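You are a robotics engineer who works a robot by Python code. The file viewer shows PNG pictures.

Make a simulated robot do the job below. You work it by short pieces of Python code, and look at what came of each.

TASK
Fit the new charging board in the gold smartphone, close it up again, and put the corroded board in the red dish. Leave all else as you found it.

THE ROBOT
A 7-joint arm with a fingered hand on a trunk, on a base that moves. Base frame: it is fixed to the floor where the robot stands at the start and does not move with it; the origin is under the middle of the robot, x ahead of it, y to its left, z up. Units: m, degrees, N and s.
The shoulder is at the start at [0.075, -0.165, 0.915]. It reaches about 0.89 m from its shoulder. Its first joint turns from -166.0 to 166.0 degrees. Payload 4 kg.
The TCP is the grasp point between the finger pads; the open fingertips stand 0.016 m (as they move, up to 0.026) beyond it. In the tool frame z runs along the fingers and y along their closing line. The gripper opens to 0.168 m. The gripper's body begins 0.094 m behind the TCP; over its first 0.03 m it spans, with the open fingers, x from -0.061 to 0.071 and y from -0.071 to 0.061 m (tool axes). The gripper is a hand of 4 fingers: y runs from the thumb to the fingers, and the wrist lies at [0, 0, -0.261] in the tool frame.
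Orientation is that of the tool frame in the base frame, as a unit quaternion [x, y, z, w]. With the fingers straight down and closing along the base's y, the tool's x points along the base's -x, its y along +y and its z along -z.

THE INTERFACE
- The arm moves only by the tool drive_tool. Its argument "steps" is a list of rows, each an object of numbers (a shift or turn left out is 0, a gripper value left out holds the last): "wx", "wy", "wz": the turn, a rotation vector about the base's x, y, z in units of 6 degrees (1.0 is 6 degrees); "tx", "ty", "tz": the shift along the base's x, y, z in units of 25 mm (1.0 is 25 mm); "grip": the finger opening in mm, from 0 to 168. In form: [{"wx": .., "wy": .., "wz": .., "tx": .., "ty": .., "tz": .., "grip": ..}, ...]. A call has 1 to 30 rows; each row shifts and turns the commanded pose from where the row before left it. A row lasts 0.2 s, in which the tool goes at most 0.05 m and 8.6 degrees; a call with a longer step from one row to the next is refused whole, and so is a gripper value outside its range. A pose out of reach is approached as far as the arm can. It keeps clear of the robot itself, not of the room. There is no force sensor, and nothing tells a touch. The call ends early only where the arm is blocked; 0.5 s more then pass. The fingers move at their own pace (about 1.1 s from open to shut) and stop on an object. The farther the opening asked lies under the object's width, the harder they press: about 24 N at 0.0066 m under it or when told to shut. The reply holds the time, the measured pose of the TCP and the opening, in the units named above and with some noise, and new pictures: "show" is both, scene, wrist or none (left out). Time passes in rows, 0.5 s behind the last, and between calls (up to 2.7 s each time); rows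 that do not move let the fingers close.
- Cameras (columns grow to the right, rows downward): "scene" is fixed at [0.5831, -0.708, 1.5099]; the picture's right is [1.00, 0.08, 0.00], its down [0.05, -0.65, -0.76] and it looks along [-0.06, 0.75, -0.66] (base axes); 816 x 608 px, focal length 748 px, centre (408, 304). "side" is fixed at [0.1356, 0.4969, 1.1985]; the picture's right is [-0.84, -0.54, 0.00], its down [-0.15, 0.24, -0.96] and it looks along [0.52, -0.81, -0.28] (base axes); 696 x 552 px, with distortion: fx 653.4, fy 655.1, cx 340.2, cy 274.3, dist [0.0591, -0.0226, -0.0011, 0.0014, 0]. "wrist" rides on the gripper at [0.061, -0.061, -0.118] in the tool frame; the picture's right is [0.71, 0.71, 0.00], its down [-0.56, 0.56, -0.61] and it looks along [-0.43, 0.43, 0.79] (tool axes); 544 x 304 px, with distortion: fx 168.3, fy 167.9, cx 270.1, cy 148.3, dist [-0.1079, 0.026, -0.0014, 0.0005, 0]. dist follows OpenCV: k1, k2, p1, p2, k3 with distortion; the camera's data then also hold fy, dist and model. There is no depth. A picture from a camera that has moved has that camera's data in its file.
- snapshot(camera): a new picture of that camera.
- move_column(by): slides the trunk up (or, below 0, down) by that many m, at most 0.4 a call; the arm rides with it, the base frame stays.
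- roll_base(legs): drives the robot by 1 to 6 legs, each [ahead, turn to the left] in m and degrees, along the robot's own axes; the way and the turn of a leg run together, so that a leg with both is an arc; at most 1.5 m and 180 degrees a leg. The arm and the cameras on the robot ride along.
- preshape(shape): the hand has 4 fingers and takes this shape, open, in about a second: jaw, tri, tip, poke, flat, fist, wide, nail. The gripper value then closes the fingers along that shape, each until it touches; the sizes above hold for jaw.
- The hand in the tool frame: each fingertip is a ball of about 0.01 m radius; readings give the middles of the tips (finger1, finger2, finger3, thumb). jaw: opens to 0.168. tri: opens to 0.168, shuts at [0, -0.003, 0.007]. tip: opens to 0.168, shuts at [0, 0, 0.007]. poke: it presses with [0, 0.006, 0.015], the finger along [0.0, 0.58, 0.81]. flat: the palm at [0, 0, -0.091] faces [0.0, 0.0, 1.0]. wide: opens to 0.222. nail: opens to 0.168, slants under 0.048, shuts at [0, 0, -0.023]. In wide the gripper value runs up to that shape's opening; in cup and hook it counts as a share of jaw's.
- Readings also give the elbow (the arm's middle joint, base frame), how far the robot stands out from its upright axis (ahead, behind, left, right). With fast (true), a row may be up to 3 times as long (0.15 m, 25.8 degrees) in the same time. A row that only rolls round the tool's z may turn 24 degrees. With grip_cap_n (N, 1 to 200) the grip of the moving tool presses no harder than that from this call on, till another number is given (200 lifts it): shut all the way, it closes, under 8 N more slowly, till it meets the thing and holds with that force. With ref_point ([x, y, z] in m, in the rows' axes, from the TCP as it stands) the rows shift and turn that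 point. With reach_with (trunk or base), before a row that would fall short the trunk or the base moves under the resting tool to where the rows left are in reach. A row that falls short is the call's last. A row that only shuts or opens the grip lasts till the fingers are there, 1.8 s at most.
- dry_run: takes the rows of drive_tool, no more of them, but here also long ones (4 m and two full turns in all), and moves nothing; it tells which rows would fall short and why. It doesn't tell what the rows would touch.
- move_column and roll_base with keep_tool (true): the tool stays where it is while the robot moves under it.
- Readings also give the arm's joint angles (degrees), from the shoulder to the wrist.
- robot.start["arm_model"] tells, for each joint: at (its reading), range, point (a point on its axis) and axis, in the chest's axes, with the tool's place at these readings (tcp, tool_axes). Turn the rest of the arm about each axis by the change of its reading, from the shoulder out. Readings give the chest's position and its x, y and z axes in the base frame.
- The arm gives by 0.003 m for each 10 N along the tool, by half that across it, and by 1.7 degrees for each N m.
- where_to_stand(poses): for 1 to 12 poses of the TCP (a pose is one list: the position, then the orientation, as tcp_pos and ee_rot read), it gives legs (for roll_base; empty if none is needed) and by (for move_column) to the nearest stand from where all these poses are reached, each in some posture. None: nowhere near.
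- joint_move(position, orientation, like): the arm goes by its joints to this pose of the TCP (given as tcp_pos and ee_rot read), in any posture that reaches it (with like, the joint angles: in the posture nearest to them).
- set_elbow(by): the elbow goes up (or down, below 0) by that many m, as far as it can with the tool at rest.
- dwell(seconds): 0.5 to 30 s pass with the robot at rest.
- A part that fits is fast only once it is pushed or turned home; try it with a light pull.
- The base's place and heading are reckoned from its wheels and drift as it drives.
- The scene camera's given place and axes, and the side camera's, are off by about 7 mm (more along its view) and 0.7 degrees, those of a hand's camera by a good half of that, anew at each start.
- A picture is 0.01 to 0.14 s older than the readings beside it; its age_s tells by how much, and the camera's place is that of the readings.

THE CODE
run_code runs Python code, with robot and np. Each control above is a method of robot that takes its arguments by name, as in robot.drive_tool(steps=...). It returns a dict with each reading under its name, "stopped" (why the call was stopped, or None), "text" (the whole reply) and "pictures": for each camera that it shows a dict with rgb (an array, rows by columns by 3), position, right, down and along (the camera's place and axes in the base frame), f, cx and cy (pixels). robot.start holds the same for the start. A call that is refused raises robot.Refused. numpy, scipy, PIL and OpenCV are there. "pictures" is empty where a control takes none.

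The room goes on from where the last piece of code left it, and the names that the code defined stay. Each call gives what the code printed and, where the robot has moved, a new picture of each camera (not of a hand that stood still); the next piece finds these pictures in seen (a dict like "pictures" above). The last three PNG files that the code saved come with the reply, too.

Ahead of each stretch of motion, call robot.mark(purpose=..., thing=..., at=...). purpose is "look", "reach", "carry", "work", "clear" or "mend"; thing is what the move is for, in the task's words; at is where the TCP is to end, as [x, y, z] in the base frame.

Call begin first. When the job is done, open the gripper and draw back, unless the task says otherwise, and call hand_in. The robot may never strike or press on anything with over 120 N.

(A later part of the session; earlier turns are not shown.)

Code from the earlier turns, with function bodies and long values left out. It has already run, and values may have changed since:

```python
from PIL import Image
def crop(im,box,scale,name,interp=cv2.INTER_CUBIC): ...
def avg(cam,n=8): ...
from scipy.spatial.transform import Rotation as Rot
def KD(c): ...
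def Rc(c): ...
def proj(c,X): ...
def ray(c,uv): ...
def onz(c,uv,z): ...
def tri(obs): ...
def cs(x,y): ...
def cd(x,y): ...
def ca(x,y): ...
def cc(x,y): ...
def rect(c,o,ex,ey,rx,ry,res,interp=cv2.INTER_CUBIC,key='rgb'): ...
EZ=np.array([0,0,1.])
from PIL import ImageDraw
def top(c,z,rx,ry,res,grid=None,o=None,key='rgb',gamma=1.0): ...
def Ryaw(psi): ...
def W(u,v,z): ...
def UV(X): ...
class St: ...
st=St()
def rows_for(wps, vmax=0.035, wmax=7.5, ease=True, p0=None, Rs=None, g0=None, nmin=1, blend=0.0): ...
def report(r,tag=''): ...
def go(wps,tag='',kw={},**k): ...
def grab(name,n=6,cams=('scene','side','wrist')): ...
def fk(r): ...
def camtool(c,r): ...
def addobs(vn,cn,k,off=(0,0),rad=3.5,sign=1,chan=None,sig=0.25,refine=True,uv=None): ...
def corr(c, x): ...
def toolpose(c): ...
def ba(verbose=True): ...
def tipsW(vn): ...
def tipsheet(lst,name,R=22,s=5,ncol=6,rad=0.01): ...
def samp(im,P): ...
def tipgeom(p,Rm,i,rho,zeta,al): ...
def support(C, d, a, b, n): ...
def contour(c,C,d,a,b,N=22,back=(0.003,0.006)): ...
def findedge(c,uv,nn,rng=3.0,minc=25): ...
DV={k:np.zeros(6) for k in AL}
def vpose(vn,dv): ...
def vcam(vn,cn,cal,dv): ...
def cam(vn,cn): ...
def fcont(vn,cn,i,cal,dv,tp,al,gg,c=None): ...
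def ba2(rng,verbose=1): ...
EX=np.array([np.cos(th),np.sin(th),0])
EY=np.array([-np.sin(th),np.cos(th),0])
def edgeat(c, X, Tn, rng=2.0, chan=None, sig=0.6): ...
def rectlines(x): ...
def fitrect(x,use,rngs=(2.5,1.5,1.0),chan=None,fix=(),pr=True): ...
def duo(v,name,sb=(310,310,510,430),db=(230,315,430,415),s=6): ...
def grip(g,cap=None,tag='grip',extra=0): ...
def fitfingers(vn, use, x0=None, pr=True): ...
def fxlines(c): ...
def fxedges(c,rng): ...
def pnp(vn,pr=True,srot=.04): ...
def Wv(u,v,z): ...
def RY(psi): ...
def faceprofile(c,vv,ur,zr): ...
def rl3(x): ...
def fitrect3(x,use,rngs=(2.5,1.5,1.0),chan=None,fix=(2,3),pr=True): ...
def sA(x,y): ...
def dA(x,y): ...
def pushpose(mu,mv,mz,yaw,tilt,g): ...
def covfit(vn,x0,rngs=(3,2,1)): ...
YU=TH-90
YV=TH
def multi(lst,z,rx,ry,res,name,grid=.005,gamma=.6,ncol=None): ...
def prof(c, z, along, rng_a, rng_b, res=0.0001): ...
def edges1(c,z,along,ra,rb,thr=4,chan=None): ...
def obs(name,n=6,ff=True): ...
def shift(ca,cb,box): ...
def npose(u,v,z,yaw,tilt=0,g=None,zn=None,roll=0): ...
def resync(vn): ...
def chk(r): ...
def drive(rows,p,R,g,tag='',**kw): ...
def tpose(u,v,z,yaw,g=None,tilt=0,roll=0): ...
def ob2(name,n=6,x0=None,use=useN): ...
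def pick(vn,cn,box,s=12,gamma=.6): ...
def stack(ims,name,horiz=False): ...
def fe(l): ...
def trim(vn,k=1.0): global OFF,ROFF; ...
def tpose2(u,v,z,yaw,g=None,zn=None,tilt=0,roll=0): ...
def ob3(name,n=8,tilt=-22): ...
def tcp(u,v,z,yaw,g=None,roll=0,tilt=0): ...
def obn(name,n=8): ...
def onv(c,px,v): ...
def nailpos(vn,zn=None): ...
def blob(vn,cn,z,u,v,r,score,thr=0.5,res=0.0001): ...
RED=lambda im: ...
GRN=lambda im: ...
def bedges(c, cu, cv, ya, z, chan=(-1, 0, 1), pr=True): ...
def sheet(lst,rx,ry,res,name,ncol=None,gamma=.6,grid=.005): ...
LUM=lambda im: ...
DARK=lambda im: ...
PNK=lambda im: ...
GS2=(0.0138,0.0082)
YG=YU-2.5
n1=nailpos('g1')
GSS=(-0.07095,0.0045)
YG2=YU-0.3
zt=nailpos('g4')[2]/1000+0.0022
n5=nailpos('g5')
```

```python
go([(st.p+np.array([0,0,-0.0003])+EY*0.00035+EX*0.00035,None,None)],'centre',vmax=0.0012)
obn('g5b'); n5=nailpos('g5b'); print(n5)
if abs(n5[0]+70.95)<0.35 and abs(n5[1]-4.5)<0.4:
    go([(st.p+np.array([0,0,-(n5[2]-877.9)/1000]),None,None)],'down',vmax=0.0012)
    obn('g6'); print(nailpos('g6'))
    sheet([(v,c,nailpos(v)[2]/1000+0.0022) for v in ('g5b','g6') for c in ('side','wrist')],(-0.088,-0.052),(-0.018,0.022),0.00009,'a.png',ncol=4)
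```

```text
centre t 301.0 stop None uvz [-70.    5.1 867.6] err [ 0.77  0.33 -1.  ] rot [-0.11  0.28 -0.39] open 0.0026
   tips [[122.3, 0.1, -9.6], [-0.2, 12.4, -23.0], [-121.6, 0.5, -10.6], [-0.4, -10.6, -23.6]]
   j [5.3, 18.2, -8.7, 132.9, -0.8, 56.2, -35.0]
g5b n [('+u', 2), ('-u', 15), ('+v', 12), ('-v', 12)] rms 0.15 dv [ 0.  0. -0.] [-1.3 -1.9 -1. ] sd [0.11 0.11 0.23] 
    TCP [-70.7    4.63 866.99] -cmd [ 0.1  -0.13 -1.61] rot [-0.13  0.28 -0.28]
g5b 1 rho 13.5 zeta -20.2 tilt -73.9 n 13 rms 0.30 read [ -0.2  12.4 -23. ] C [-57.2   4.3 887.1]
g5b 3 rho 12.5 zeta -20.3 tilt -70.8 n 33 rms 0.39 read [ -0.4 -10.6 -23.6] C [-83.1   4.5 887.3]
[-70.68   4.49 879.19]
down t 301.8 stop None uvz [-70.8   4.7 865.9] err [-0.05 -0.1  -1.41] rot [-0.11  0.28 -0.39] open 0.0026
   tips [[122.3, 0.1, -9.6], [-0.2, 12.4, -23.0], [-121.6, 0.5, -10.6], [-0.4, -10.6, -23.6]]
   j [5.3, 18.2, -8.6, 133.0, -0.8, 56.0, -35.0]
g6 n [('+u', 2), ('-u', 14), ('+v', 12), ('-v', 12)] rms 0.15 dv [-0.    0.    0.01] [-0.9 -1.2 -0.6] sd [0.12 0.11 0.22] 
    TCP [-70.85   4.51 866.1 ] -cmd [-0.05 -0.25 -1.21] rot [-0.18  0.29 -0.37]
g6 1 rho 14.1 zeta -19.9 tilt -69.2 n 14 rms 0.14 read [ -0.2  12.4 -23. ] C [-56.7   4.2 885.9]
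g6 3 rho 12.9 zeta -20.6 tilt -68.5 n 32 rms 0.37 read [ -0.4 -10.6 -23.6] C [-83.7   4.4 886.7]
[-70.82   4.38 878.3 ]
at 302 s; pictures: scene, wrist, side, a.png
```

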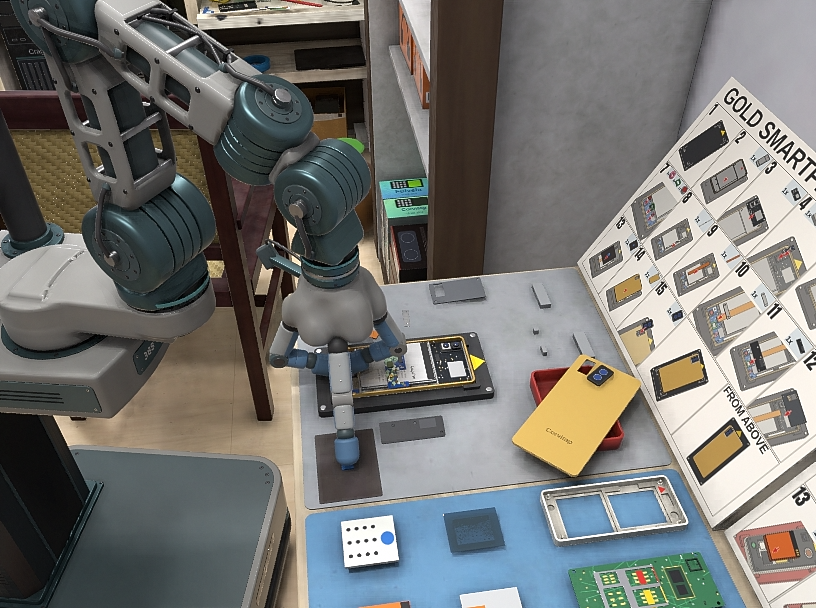

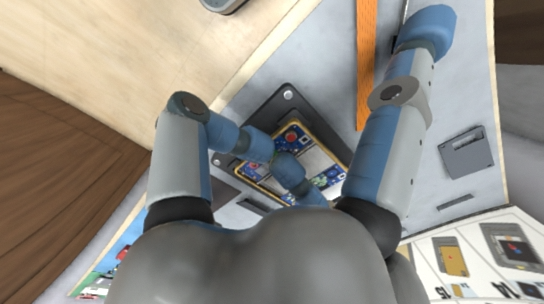

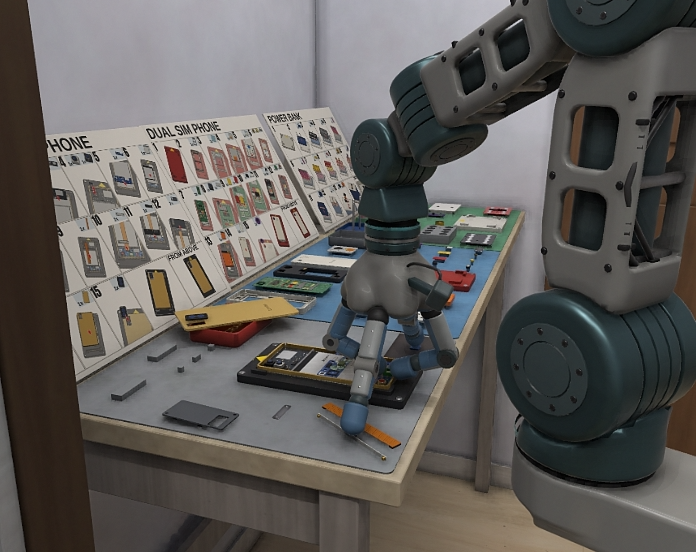

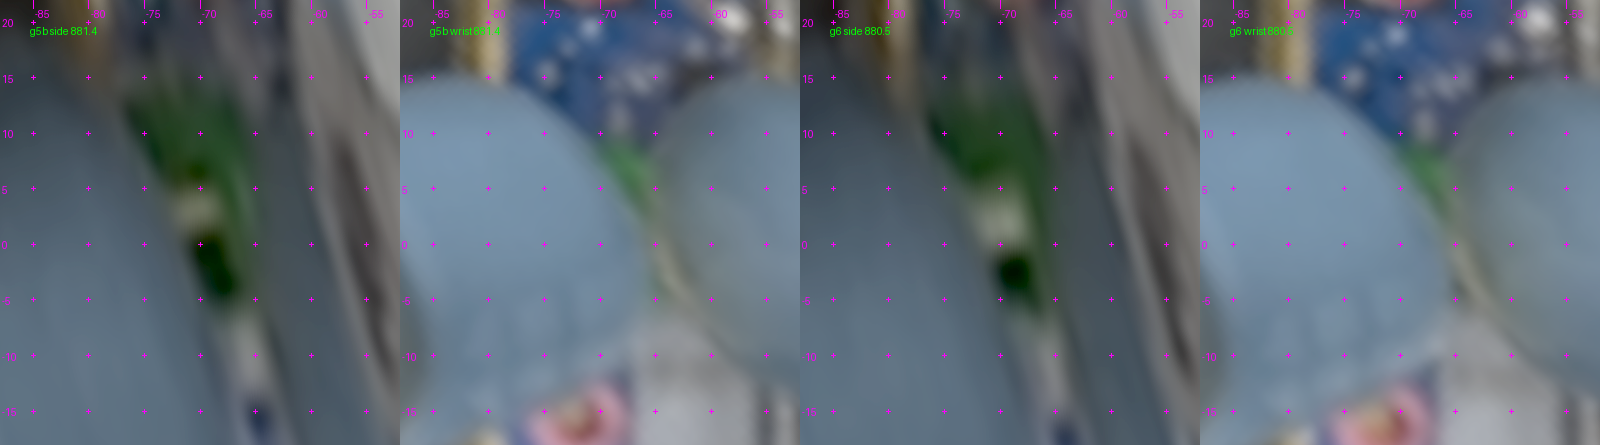

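```python
go([(st.p+np.array([0,0,-0.0007]),None,None)],'down')
robot.mark(purpose='clear',thing='green USB seal',at=list(map(float,W(-0.055,0.0,0.922))))
grip(7.5,3,'open')
go([(st.p+np.array([0,0,0.012]),None,None),tcp(-0.062,0.002,0.905,YU+10),tcp(-0.050,0.0,0.922,YU+35)],'up',vmax=0.018)
r=robot.preshape(shape='tip'); st.g=168; report(r,'tip')
grab('g7',14); pnp('g7')
sheet([(v,c,0.879) for v in ('cx0b','g7') for c in ('scene','side','wrist')],(-0.088,-0.046),(-0.036,0.038),0.0001,'a.png',ncol=3)
```

```text
down t 302.2 stop None uvz [-71.    4.6 865.6] err [-0.17 -0.18 -1.01] rot [-0.11  0.28 -0.39] open 0.0027
   tips [[122.3, 0.1, -9.6], [-0.2, 12.4, -23.0], [-121.6, 0.5, -10.6], [-0.4, -10.6, -23.6]]
   j [5.3, 18.2, -8.5, 133.0, -0.8, 55.9, -35.0]
open t 303.0 stop None uvz [-70.7   4.  866.9] err [ 0.11 -0.76  0.29] rot [-0.11  0.28 -0.39] open 0.0069
   tips [[122.3, 0.1, -9.6], [-0.6, 13.6, -22.4], [-121.6, 0.5, -10.6], [-0.2, -12.0, -24.3]]
   j [5.3, 18.2, -8.4, 133.0, -0.8, 55.9, -35.0]
up t 304.9 stop None uvz [-49.3   0.5 921.8] err [ 0.27  0.4  -2.  ] rot [-0.08 -0.04 -0.21] open 0.008
   tips [[123.9, -0.1, -11.9], [0.7, 13.4, -23.1], [-123.2, 0.4, -11.8], [-0.2, -13.3, -22.9]]
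   j [10.1, 8.1, -10.1, 122.5, -0.4, 67.5, -65.5]
tip t 305.8 stop None uvz [-49.6   0.3 921.7] err [ 0.03  0.24 -2.1 ] rot [-0.18  0.   -0.43] open 0.1662
   tips [[123.9, -0.1, -11.9], [0.5, 89.6, 8.1], [-123.2, 0.4, -11.8], [-0.7, -92.6, 7.1]]
g7 n [('+u', 18), ('-u', 25), ('+v', 20), ('-v', 25)] rms 0.1 dv [ 0.   -0.    0.01] [-0.2 -1.2 -0.7] sd [0.1  0.09 0.19] 
    TCP [-49.53   0.58 921.94] -cmd [ 0.07  0.48 -1.86] rot [-0.1   0.04 -0.33]
at 306 s; pictures: scene, wrist, side, a.png
```

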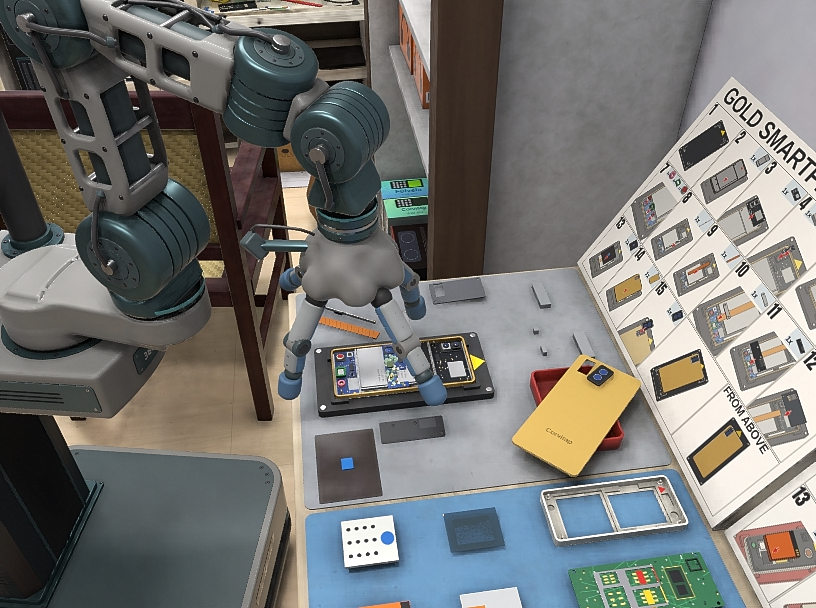

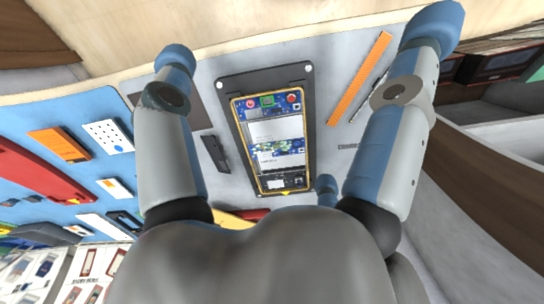

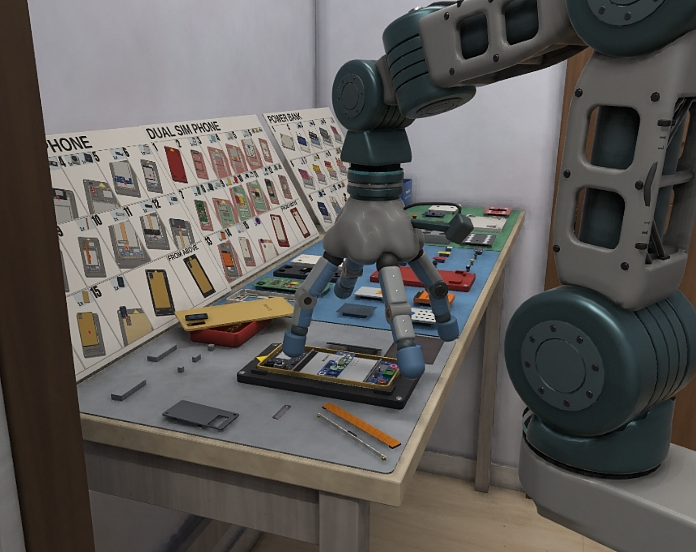

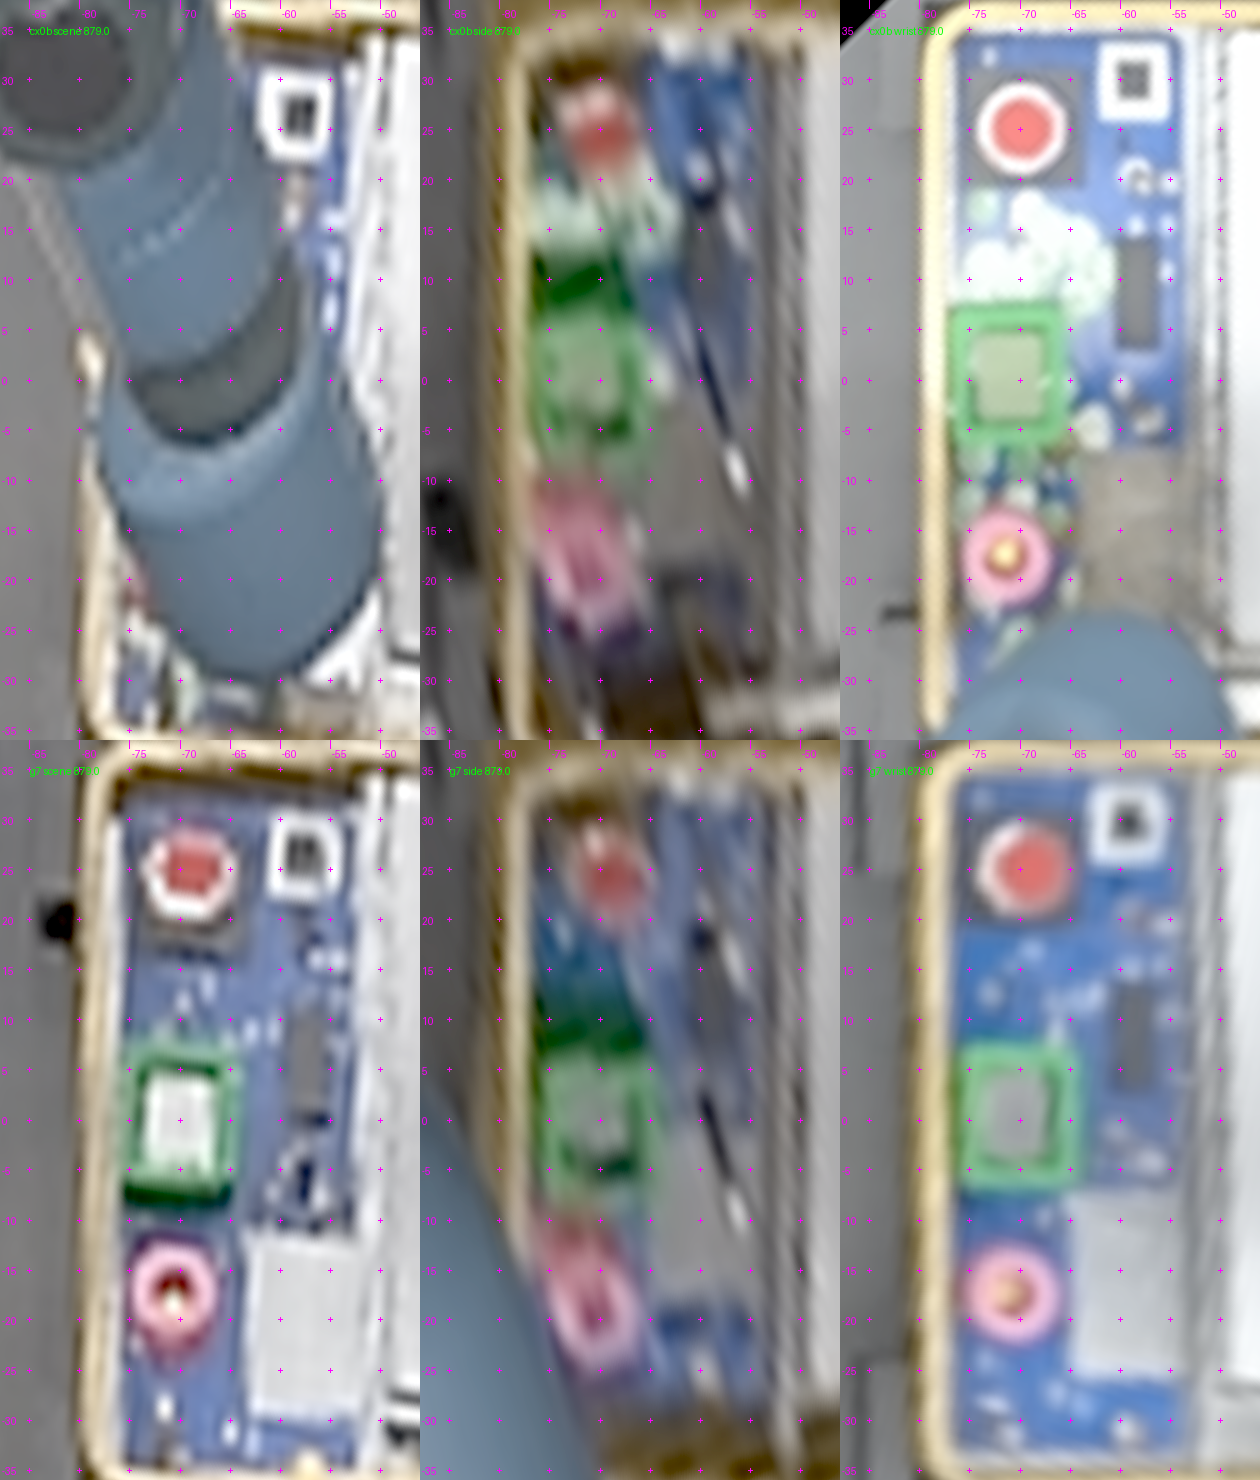

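```python
sheet([(v,c,0.879) for v in ('cx4','g7') for c in ('scene','side')],(-0.082,-0.052),(-0.028,0.036),0.000075,'a.png',ncol=4,grid=.002)
for v in ('cx4','g7'):
    for c in ('scene','side','wrist'):
        try: print(v,c,blob(v,c,0.879,-0.069,0.025,0.006,RED),blob(v,c,0.879,-0.071,-0.0177,0.007,PNK),blob(v,c,0.879,-0.0705,0.0,0.012,GRN,0.3))
        except Exception as e: print(e)
def strip(vn,cn,z,cu,cv,ang,rx,ry,res,gamma=.6,grid=.005):
    c=cam(vn,cn); e1=np.cos(np.radians(ang))*EX+np.sin(np.radians(ang))*EY; e2=np.cross(EZ,e1)
    im=rect(c,W(cu,cv,z),e1,e2,rx,ry,res,key='f32'); I=Image.fromarray((255*(im/255.)**gamma).astype(np.uint8)); d=ImageDraw.Draw(I)
    for x in np.arange(np.ceil(rx[0]/grid-1e-6)*grid,rx[1],grid):
        px=(x-rx[0])/res; d.text((px+2,0),'%d'%round(x*1000),fill=(255,0,255))
        for y in np.arange(np.ceil(ry[0]/grid-1e-6)*grid,ry[1],grid):
            py=(ry[1]-y)/res; d.line([px-2,py,px+2,py],fill=(255,0,255)); d.line([px,py-2,px,py+2],fill=(255,0,255))
    for y in np.arange(np.ceil(ry[0]/grid-1e-6)*grid,ry[1],grid): d.text((2,(ry[1]-y)/res-5),'%d'%round(y*1000),fill=(255,0,255))
    d.text((30,14),'%s %s %.1f'%(vn,cn,z*1000),fill=(0,255,0)); return np.array(I)
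stack([strip(v,c,0.864,-0.064,0.120,-32,(-0.062,0.062),(-0.010,0.010),0.00008) for v,c in [('g7','side'),('g7','wrist'),('nb0','scene'),('g4','wrist'),('m4','wrist'),('m3','wrist')]],'b.png')
```

```text
cx4 scene (array([-69.81,  25.33]), np.float64(6.0)) (array([-71.44, -18.2 ]), np.float64(9.4)) (array([-70.75,   1.18]), np.float64(18.8))
cx4 side (array([-67.09,  23.41]), np.float64(1.6)) (array([-77.65, -21.55]), np.float64(2.7)) (array([-71.82,  -0.42]), np.float64(25.3))
cx4 wrist (array([-68.05,  26.33]), np.float64(7.0)) (array([-70.03, -16.6 ]), np.float64(10.2)) (array([-69.76,   2.09]), np.float64(19.1))
g7 scene (array([-68.87,  25.24]), np.float64(5.8)) (array([-70.78, -17.83]), np.float64(9.6)) (array([-70.33,   0.15]), np.float64(14.7))
g7 side (array([-69.04,  24.7 ]), np.float64(6.7)) (array([-71.56, -16.53]), np.float64(10.4)) (array([-71.08,   2.27]), np.float64(17.7))
g7 wrist (array([-68.99,  25.07]), np.float64(6.4)) (array([-71.15, -17.31]), np.float64(9.0)) (array([-70.78,   0.52]), np.float64(14.6))
at 306 s; pictures: a.png, b.png
```

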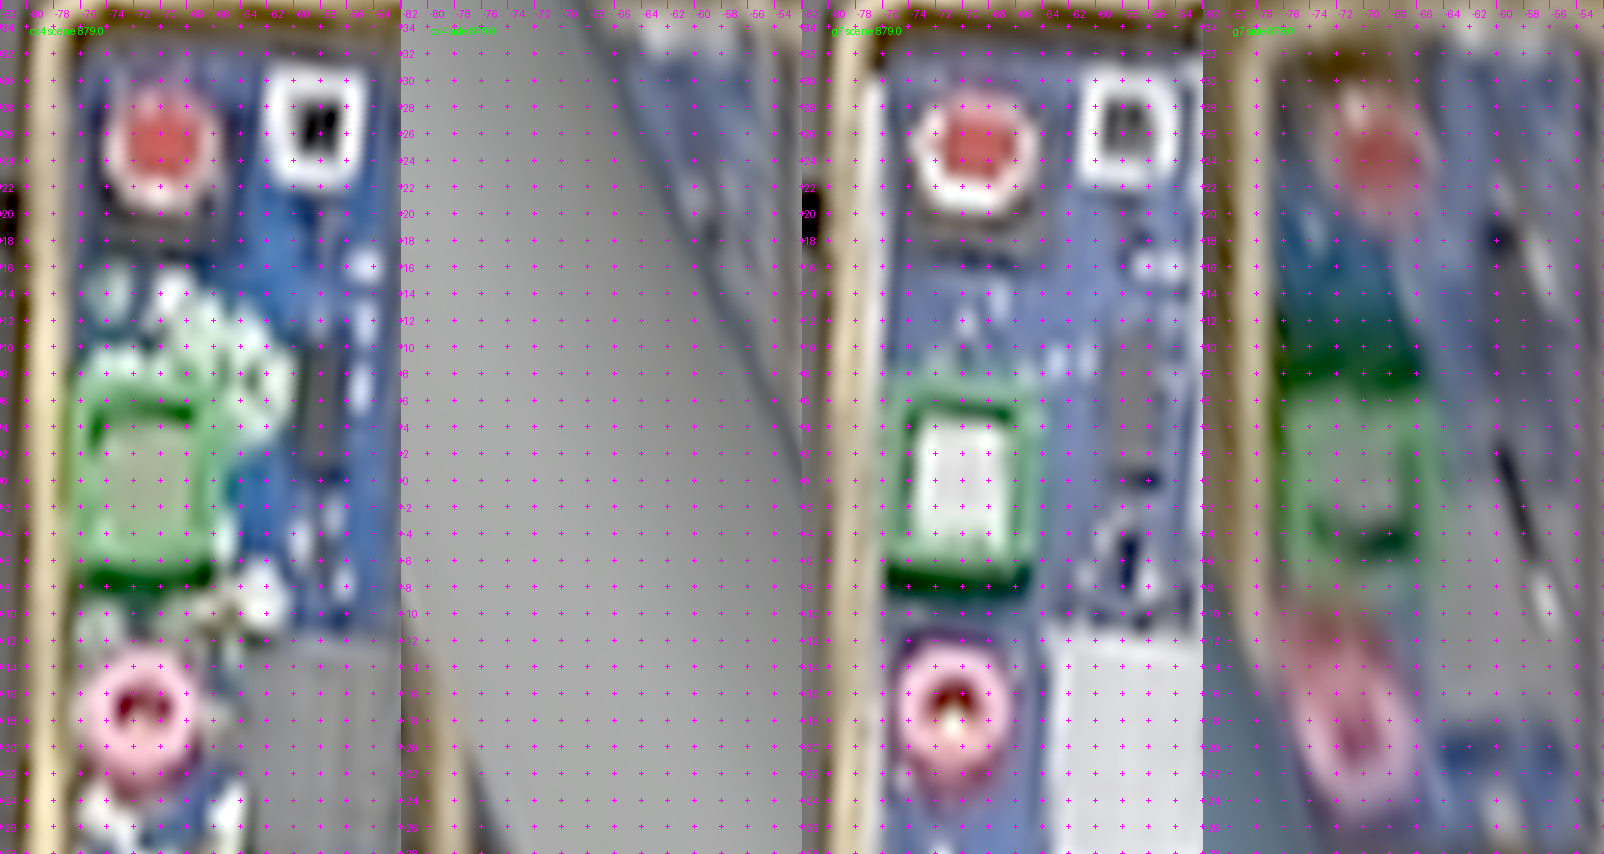

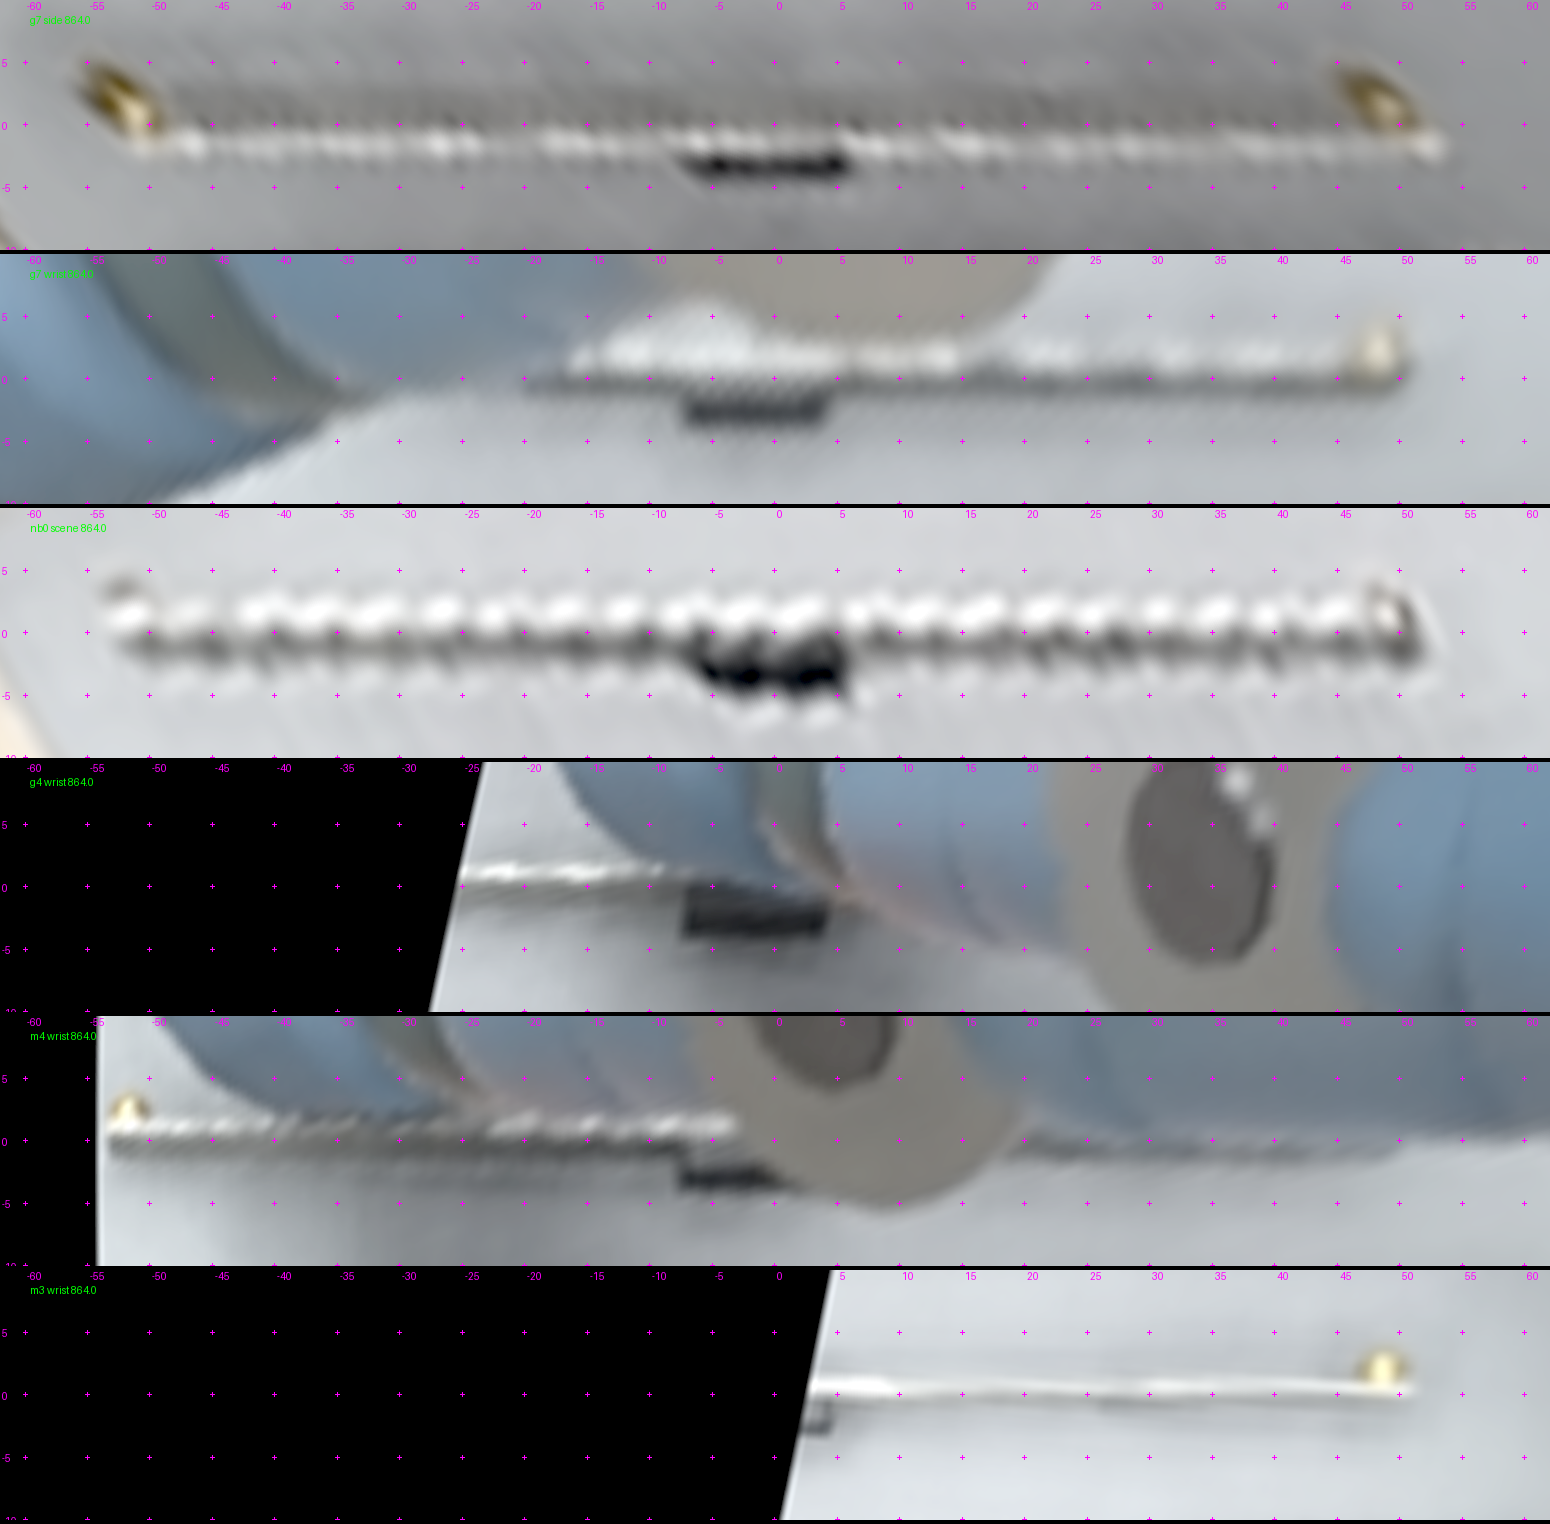

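```python
OFF=EX*(-0.0002)+EY*0.0001+np.array([0,0,0.0018]); ROFF=Rot.from_rotvec(np.radians([-0.1,0.15,0.1]))
OB3=(-0.0140,-0.0072)
robot.mark(purpose='reach',thing='corroded board',at=list(map(float,W(OB3[0],OB3[1],0.898))))
rows,p,R,g=rows_for([tcp(-0.020,-0.006,0.918,YV-8),tcp(OB3[0],OB3[1],0.912,YV-0.7),tcp(OB3[0],OB3[1],0.904,YV-0.7)],vmax=0.008)
for i,rw in enumerate(rows): rw['grip']=float(max(11,168-(i+1)*25))
print(len(rows))
drive(rows,p,R,11,'to old board',grip_cap_n=6)
ob3('o0',tilt=-40)
sheet([('o0',c,0.8799) for c in ('scene','side','wrist')],(-0.034,0.016),(-0.04,0.04),0.0001,'a.png',ncol=3)
```

```text
11
to old board t 308.5 stop None uvz [-15.   -7.1 904.4] err [-0.76  0.01 -1.4 ] rot [-0.13 -0.17 -0.23] open 0.0139
   tips [[122.0, -0.2, -11.4], [0.4, 13.2, 5.2], [-123.0, 0.1, -11.4], [-0.2, -13.6, 4.5]]
   j [17.6, -6.1, -1.6, 117.4, 0.3, 64.2, -113.7]
o0 n [('+u', 10), ('-u', 19), ('+v', 19), ('-v', 15)] rms 0.11 dv [-0.    0.01 -0.02] [-0.  -0.2 -0.2] sd [0.09 0.1  0.17] 
    TCP [-14.85  -6.67 904.44] -cmd [-0.65  0.43 -1.36] rot [-0.06 -0.19 -0.15]
o0 1 rho 16.6 zeta 6.5 tilt -41.6 n 24 rms 0.20 read [ 0.4 13.2  5.2] C [-14.6   9.9 897.9]
o0 3 rho 15.9 zeta 7.0 tilt -40.5 n 38 rms 0.22 read [ -0.2 -13.6   4.5] C [-15.1 -22.6 897.5]
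at 308 s; pictures: scene, wrist, side, a.png
```

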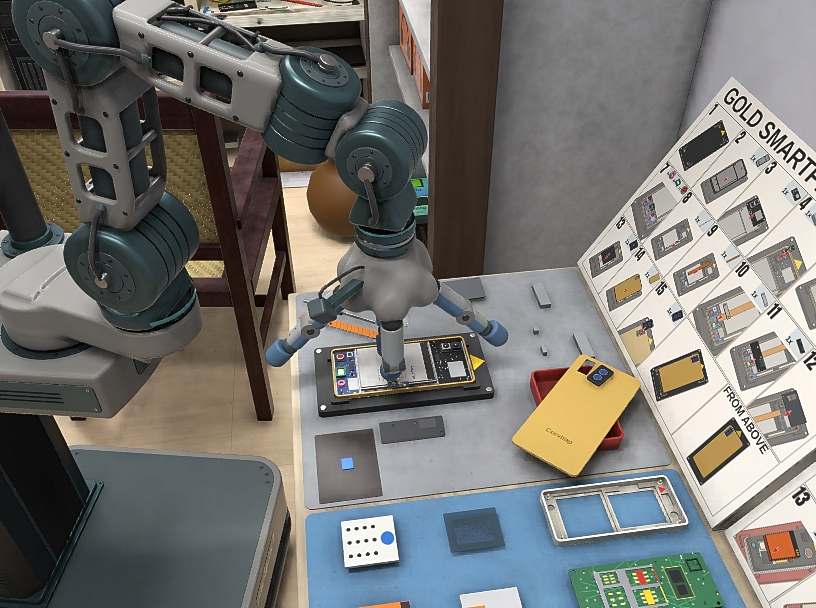

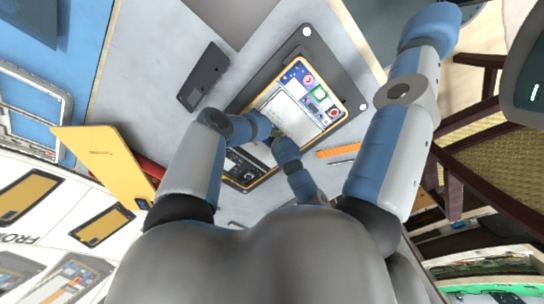

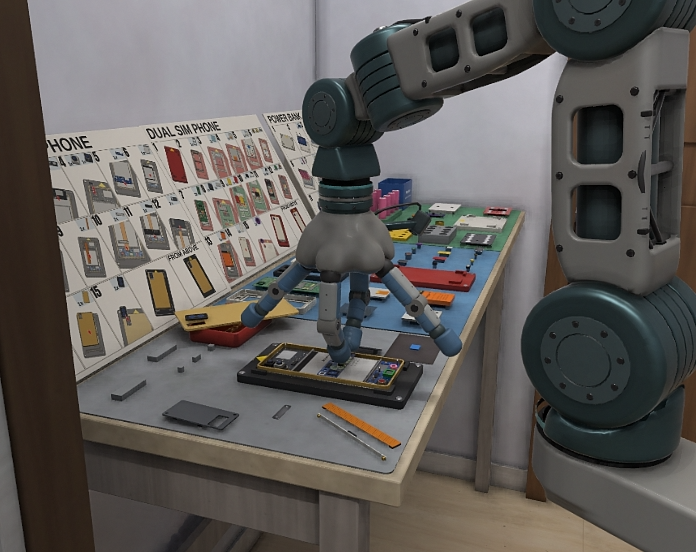

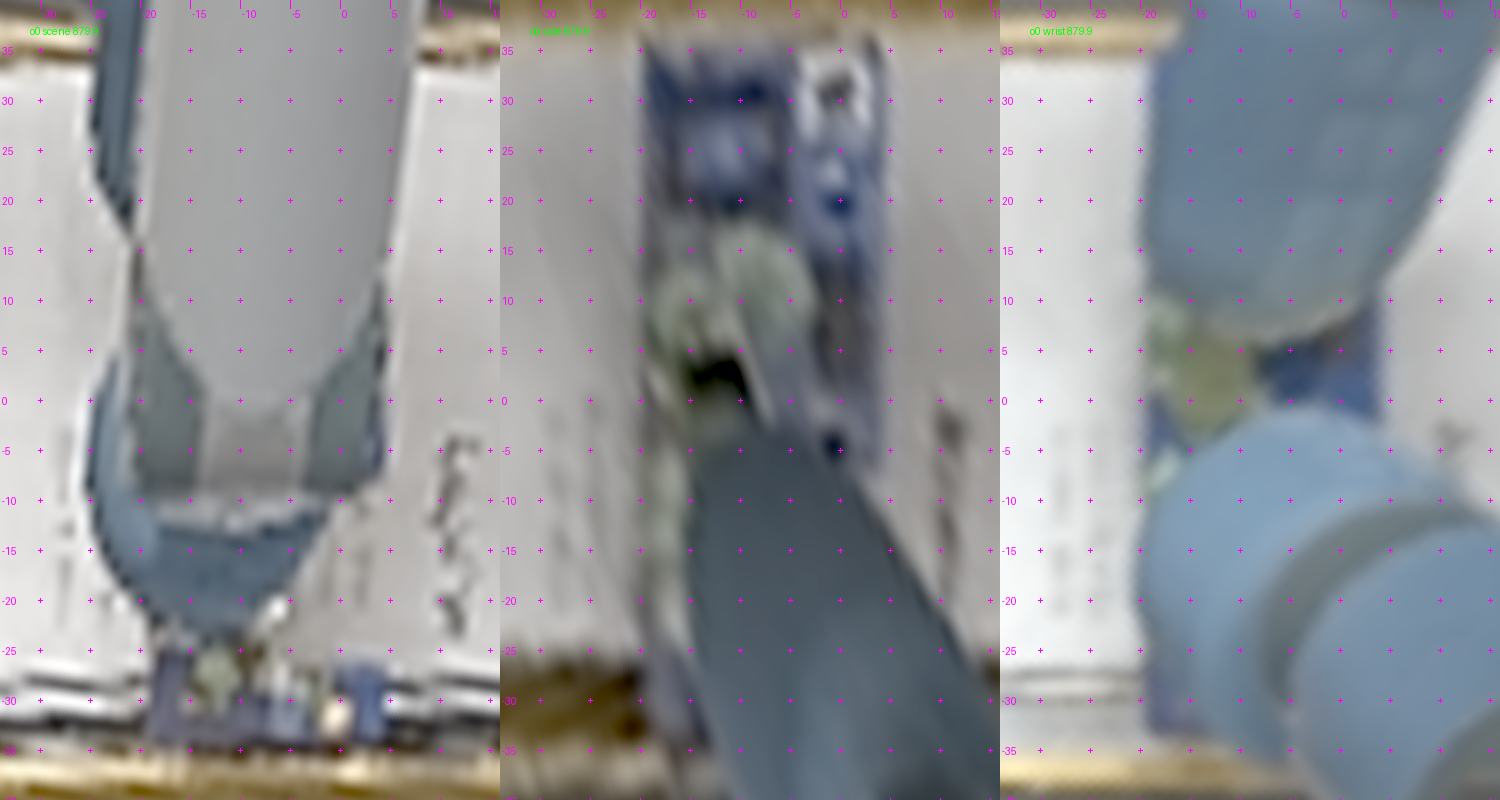

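```python
trim('o0',0.6)
go([tcp(OB3[0],OB3[1],0.8978,YV-0.7)],'down',vmax=0.002)
ob3('o1',4,tilt=-40); p1=UV(vpose('o1',DV['o1'])[0])*1000
t=np.array(st.last['fingertips'])*1000
if abs(p1[0]+14)<1.2 and abs(p1[1]+7.2)<1.2 and p1[2]<899 and t[1,1]-t[3,1]>28.5:
    grip(0,4,'grip',extra=1)
    robot.mark(purpose='carry',thing='corroded board',at=list(map(float,W(0.118,0.062,0.882))))
    go([(st.p+np.array([0,0,0.008]),None,None)],'lift',vmax=0.004)
    ob3('o2',4,tilt=-40); z=UV(vpose('o2',DV['o2'])[0])[2]-0.0188
    sheet([('o2',c,z) for c in ('scene','side','wrist')],(-0.034,0.016),(-0.04,0.04),0.0001,'a.png',ncol=3)
```

```text
OFF [ 0.31 -0.22  1.54] [0.06 0.19 0.15]
down t 309.9 stop None uvz [-14.   -7.3 898. ] err [-0.3   0.11 -1.34] rot [-0.18 -0.2  -0.39] open 0.0111
   tips [[123.7, -0.6, -12.8], [0.6, 14.6, 6.4], [-123.7, -0.5, -12.9], [0.3, -15.5, 6.9]]
   j [17.7, -6.1, -1.0, 118.1, 0.3, 62.8, -113.7]
o1 n [('+u', 10), ('-u', 19), ('+v', 20), ('-v', 14)] rms 0.09 dv [-0.   -0.   -0.01] [ 1. -1. -1.] sd [0.08 0.1  0.17] 
    TCP [-14.28  -7.64 897.92] -cmd [-0.59 -0.23 -1.42] rot [-0.13 -0.18 -0.29]
o1 1 rho 16.9 zeta 7.6 tilt -42.5 n 21 rms 0.16 read [ 0.6 14.6  6.4] C [-14.    9.3 890.3]
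o1 3 rho 17.5 zeta 7.7 tilt -40.2 n 44 rms 0.39 read [  0.3 -15.5   6.9] C [-14.5 -25.2 890.2]
grip t 311.0 stop None uvz [-14.   -7.  898.3] err [-0.33  0.42 -1.04] rot [-0.29 -0.21 -0.39] open 0.0057
   tips [[115.1, 0.4, -6.3], [0.0, 11.8, 5.8], [-115.8, 0.5, -6.2], [-0.3, -12.1, 6.7]]
   j [17.6, -6.1, -1.0, 118.1, 0.3, 62.9, -113.7]
lift t 312.3 stop None uvz [-14.5  -7.9 905.3] err [-0.84 -0.49 -2.04] rot [-0.29 -0.21 -0.39] open 0.0049
   tips [[107.6, 0.1, -0.6], [0.5, 12.9, 7.6], [-112.5, 0.7, -3.2], [0.4, -10.9, 6.7]]
   j [17.6, -6.2, -1.6, 117.2, 0.4, 64.3, -113.7]
o2 n [('+u', 9), ('-u', 15), ('+v', 19), ('-v', 16)] rms 0.12 dv [-0.  0. -0.] [-0.  -0.9 -0.1] sd [0.09 0.1  0.18] 
    TCP [-14.14  -7.14 905.23] -cmd [-0.45  0.28 -2.11] rot [-0.21 -0.15 -0.26]
o2 1 rho 15.2 zeta 7.9 tilt -42.7 n 22 rms 0.24 read [ 0.5 12.9  7.6] C [-13.9   8.1 897.3]
o2 3 rho 13.8 zeta 7.9 tilt -39.6 n 41 rms 0.28 read [  0.4 -10.9   6.7] C [-14.3 -20.9 897.4]
at 312 s; pictures: scene, wrist, side, a.png
```

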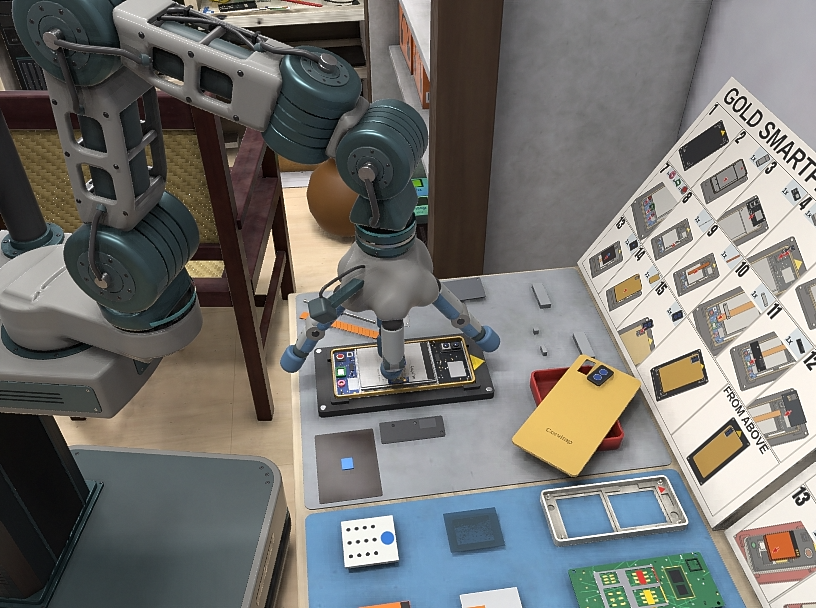

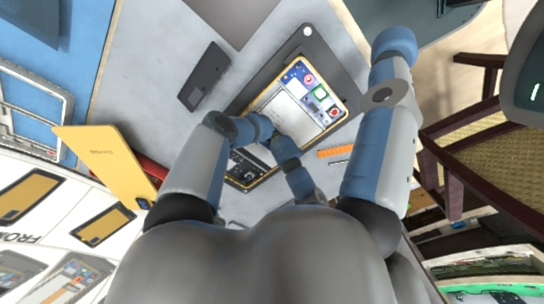

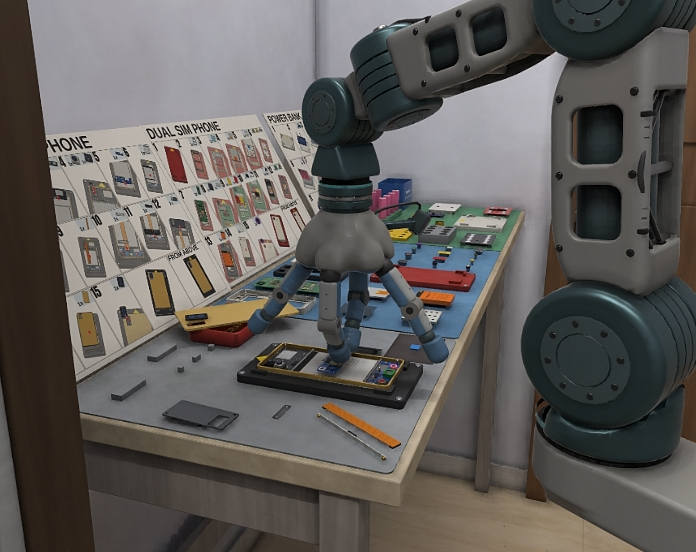

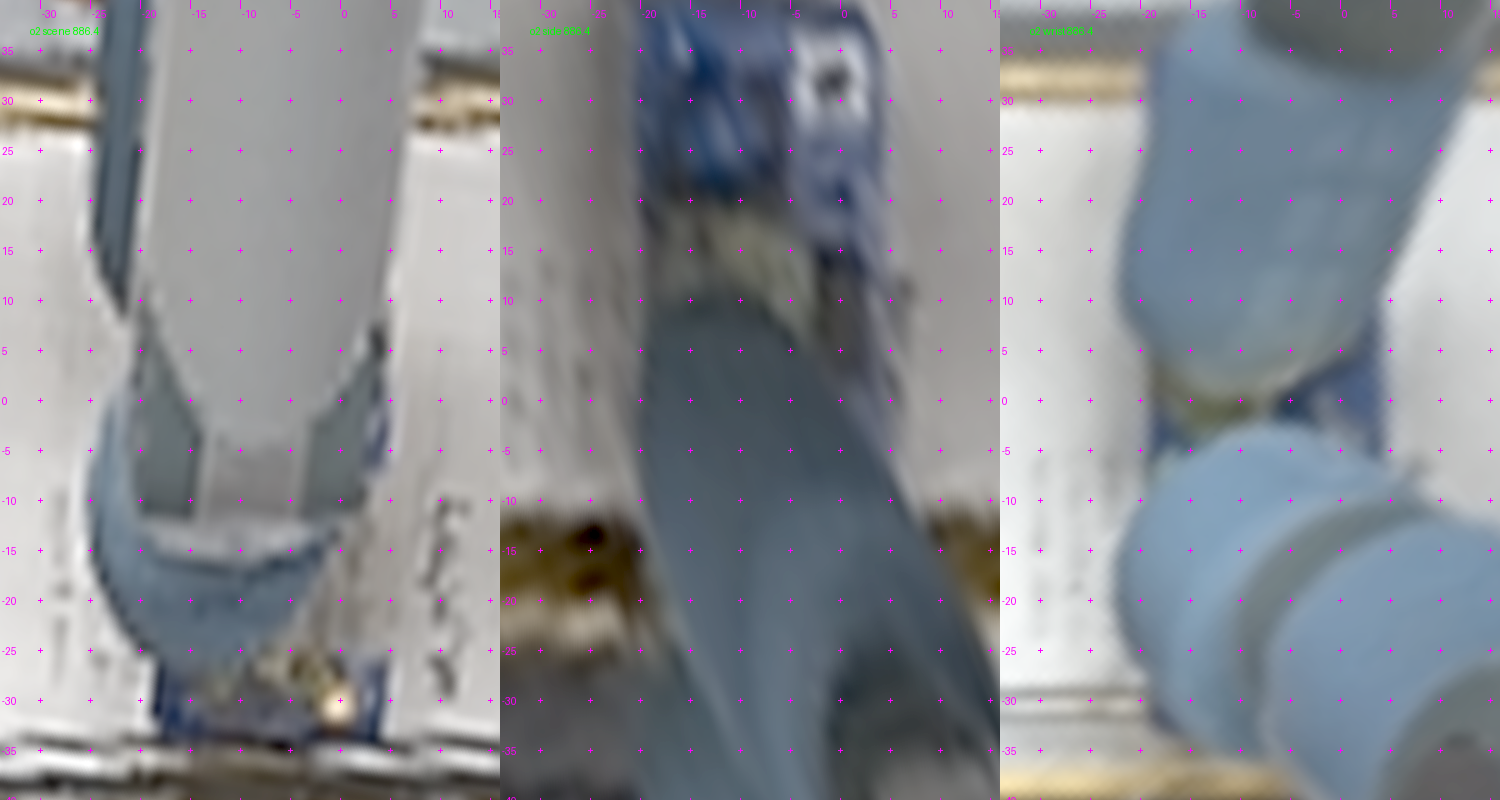

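```python
OFF=EX*0.0005+EY*0.0001+np.array([0,0,0.002]); ROFF=Rot.identity()
OBM=(0.120,0.062)
go([tcp(-0.008,-0.004,0.912,YV),tcp(0.105,0.055,0.912,YV),tcp(OBM[0]-0.002,OBM[1]-0.001,0.900,YV),tcp(OBM[0],OBM[1],0.888,YV),tcp(OBM[0],OBM[1],0.8812,YV)],'carry',vmax=0.02)
ob3('o3',4,tilt=-40)
sheet([('o3',c,0.8628) for c in ('scene','side','wrist')],(0.100,0.150),(0.028,0.110),0.0001,'a.png',ncol=3)
```

```text
carry t 314.8 stop None uvz [121.1  61.1 882.1] err [ 0.58 -0.96 -1.1 ] rot [-0.2  -0.25 -0.36] open 0.0049
   tips [[107.6, 0.1, -0.6], [-0.1, 12.4, 7.1], [-112.5, 0.7, -3.2], [0.4, -10.9, 6.7]]
   j [6.9, -7.8, 21.3, 92.7, 0.3, 65.8, -101.8]
o3 n [('+u', 23), ('+v', 13)] rms 0.1 dv [ 0.  0. -0.] [ 0.1 -0.8 -0.3] sd [0.19 0.33 0.72] 
    TCP [120.29  61.83 881.93] -cmd [-0.21 -0.27 -1.27] rot [-0.19 -0.37 -0.22]
o3 1 rho 14.9 zeta 8.0 tilt -44.8 n 26 rms 0.20 read [-0.1 12.4  7.1] C [120.4  76.7 873.8]
o3 3 rho 13.7 zeta 8.4 tilt -41.2 n 43 rms 0.31 read [  0.4 -10.9   6.7] C [120.3  48.1 873.6]
at 315 s; pictures: scene, wrist, side, a.png
```

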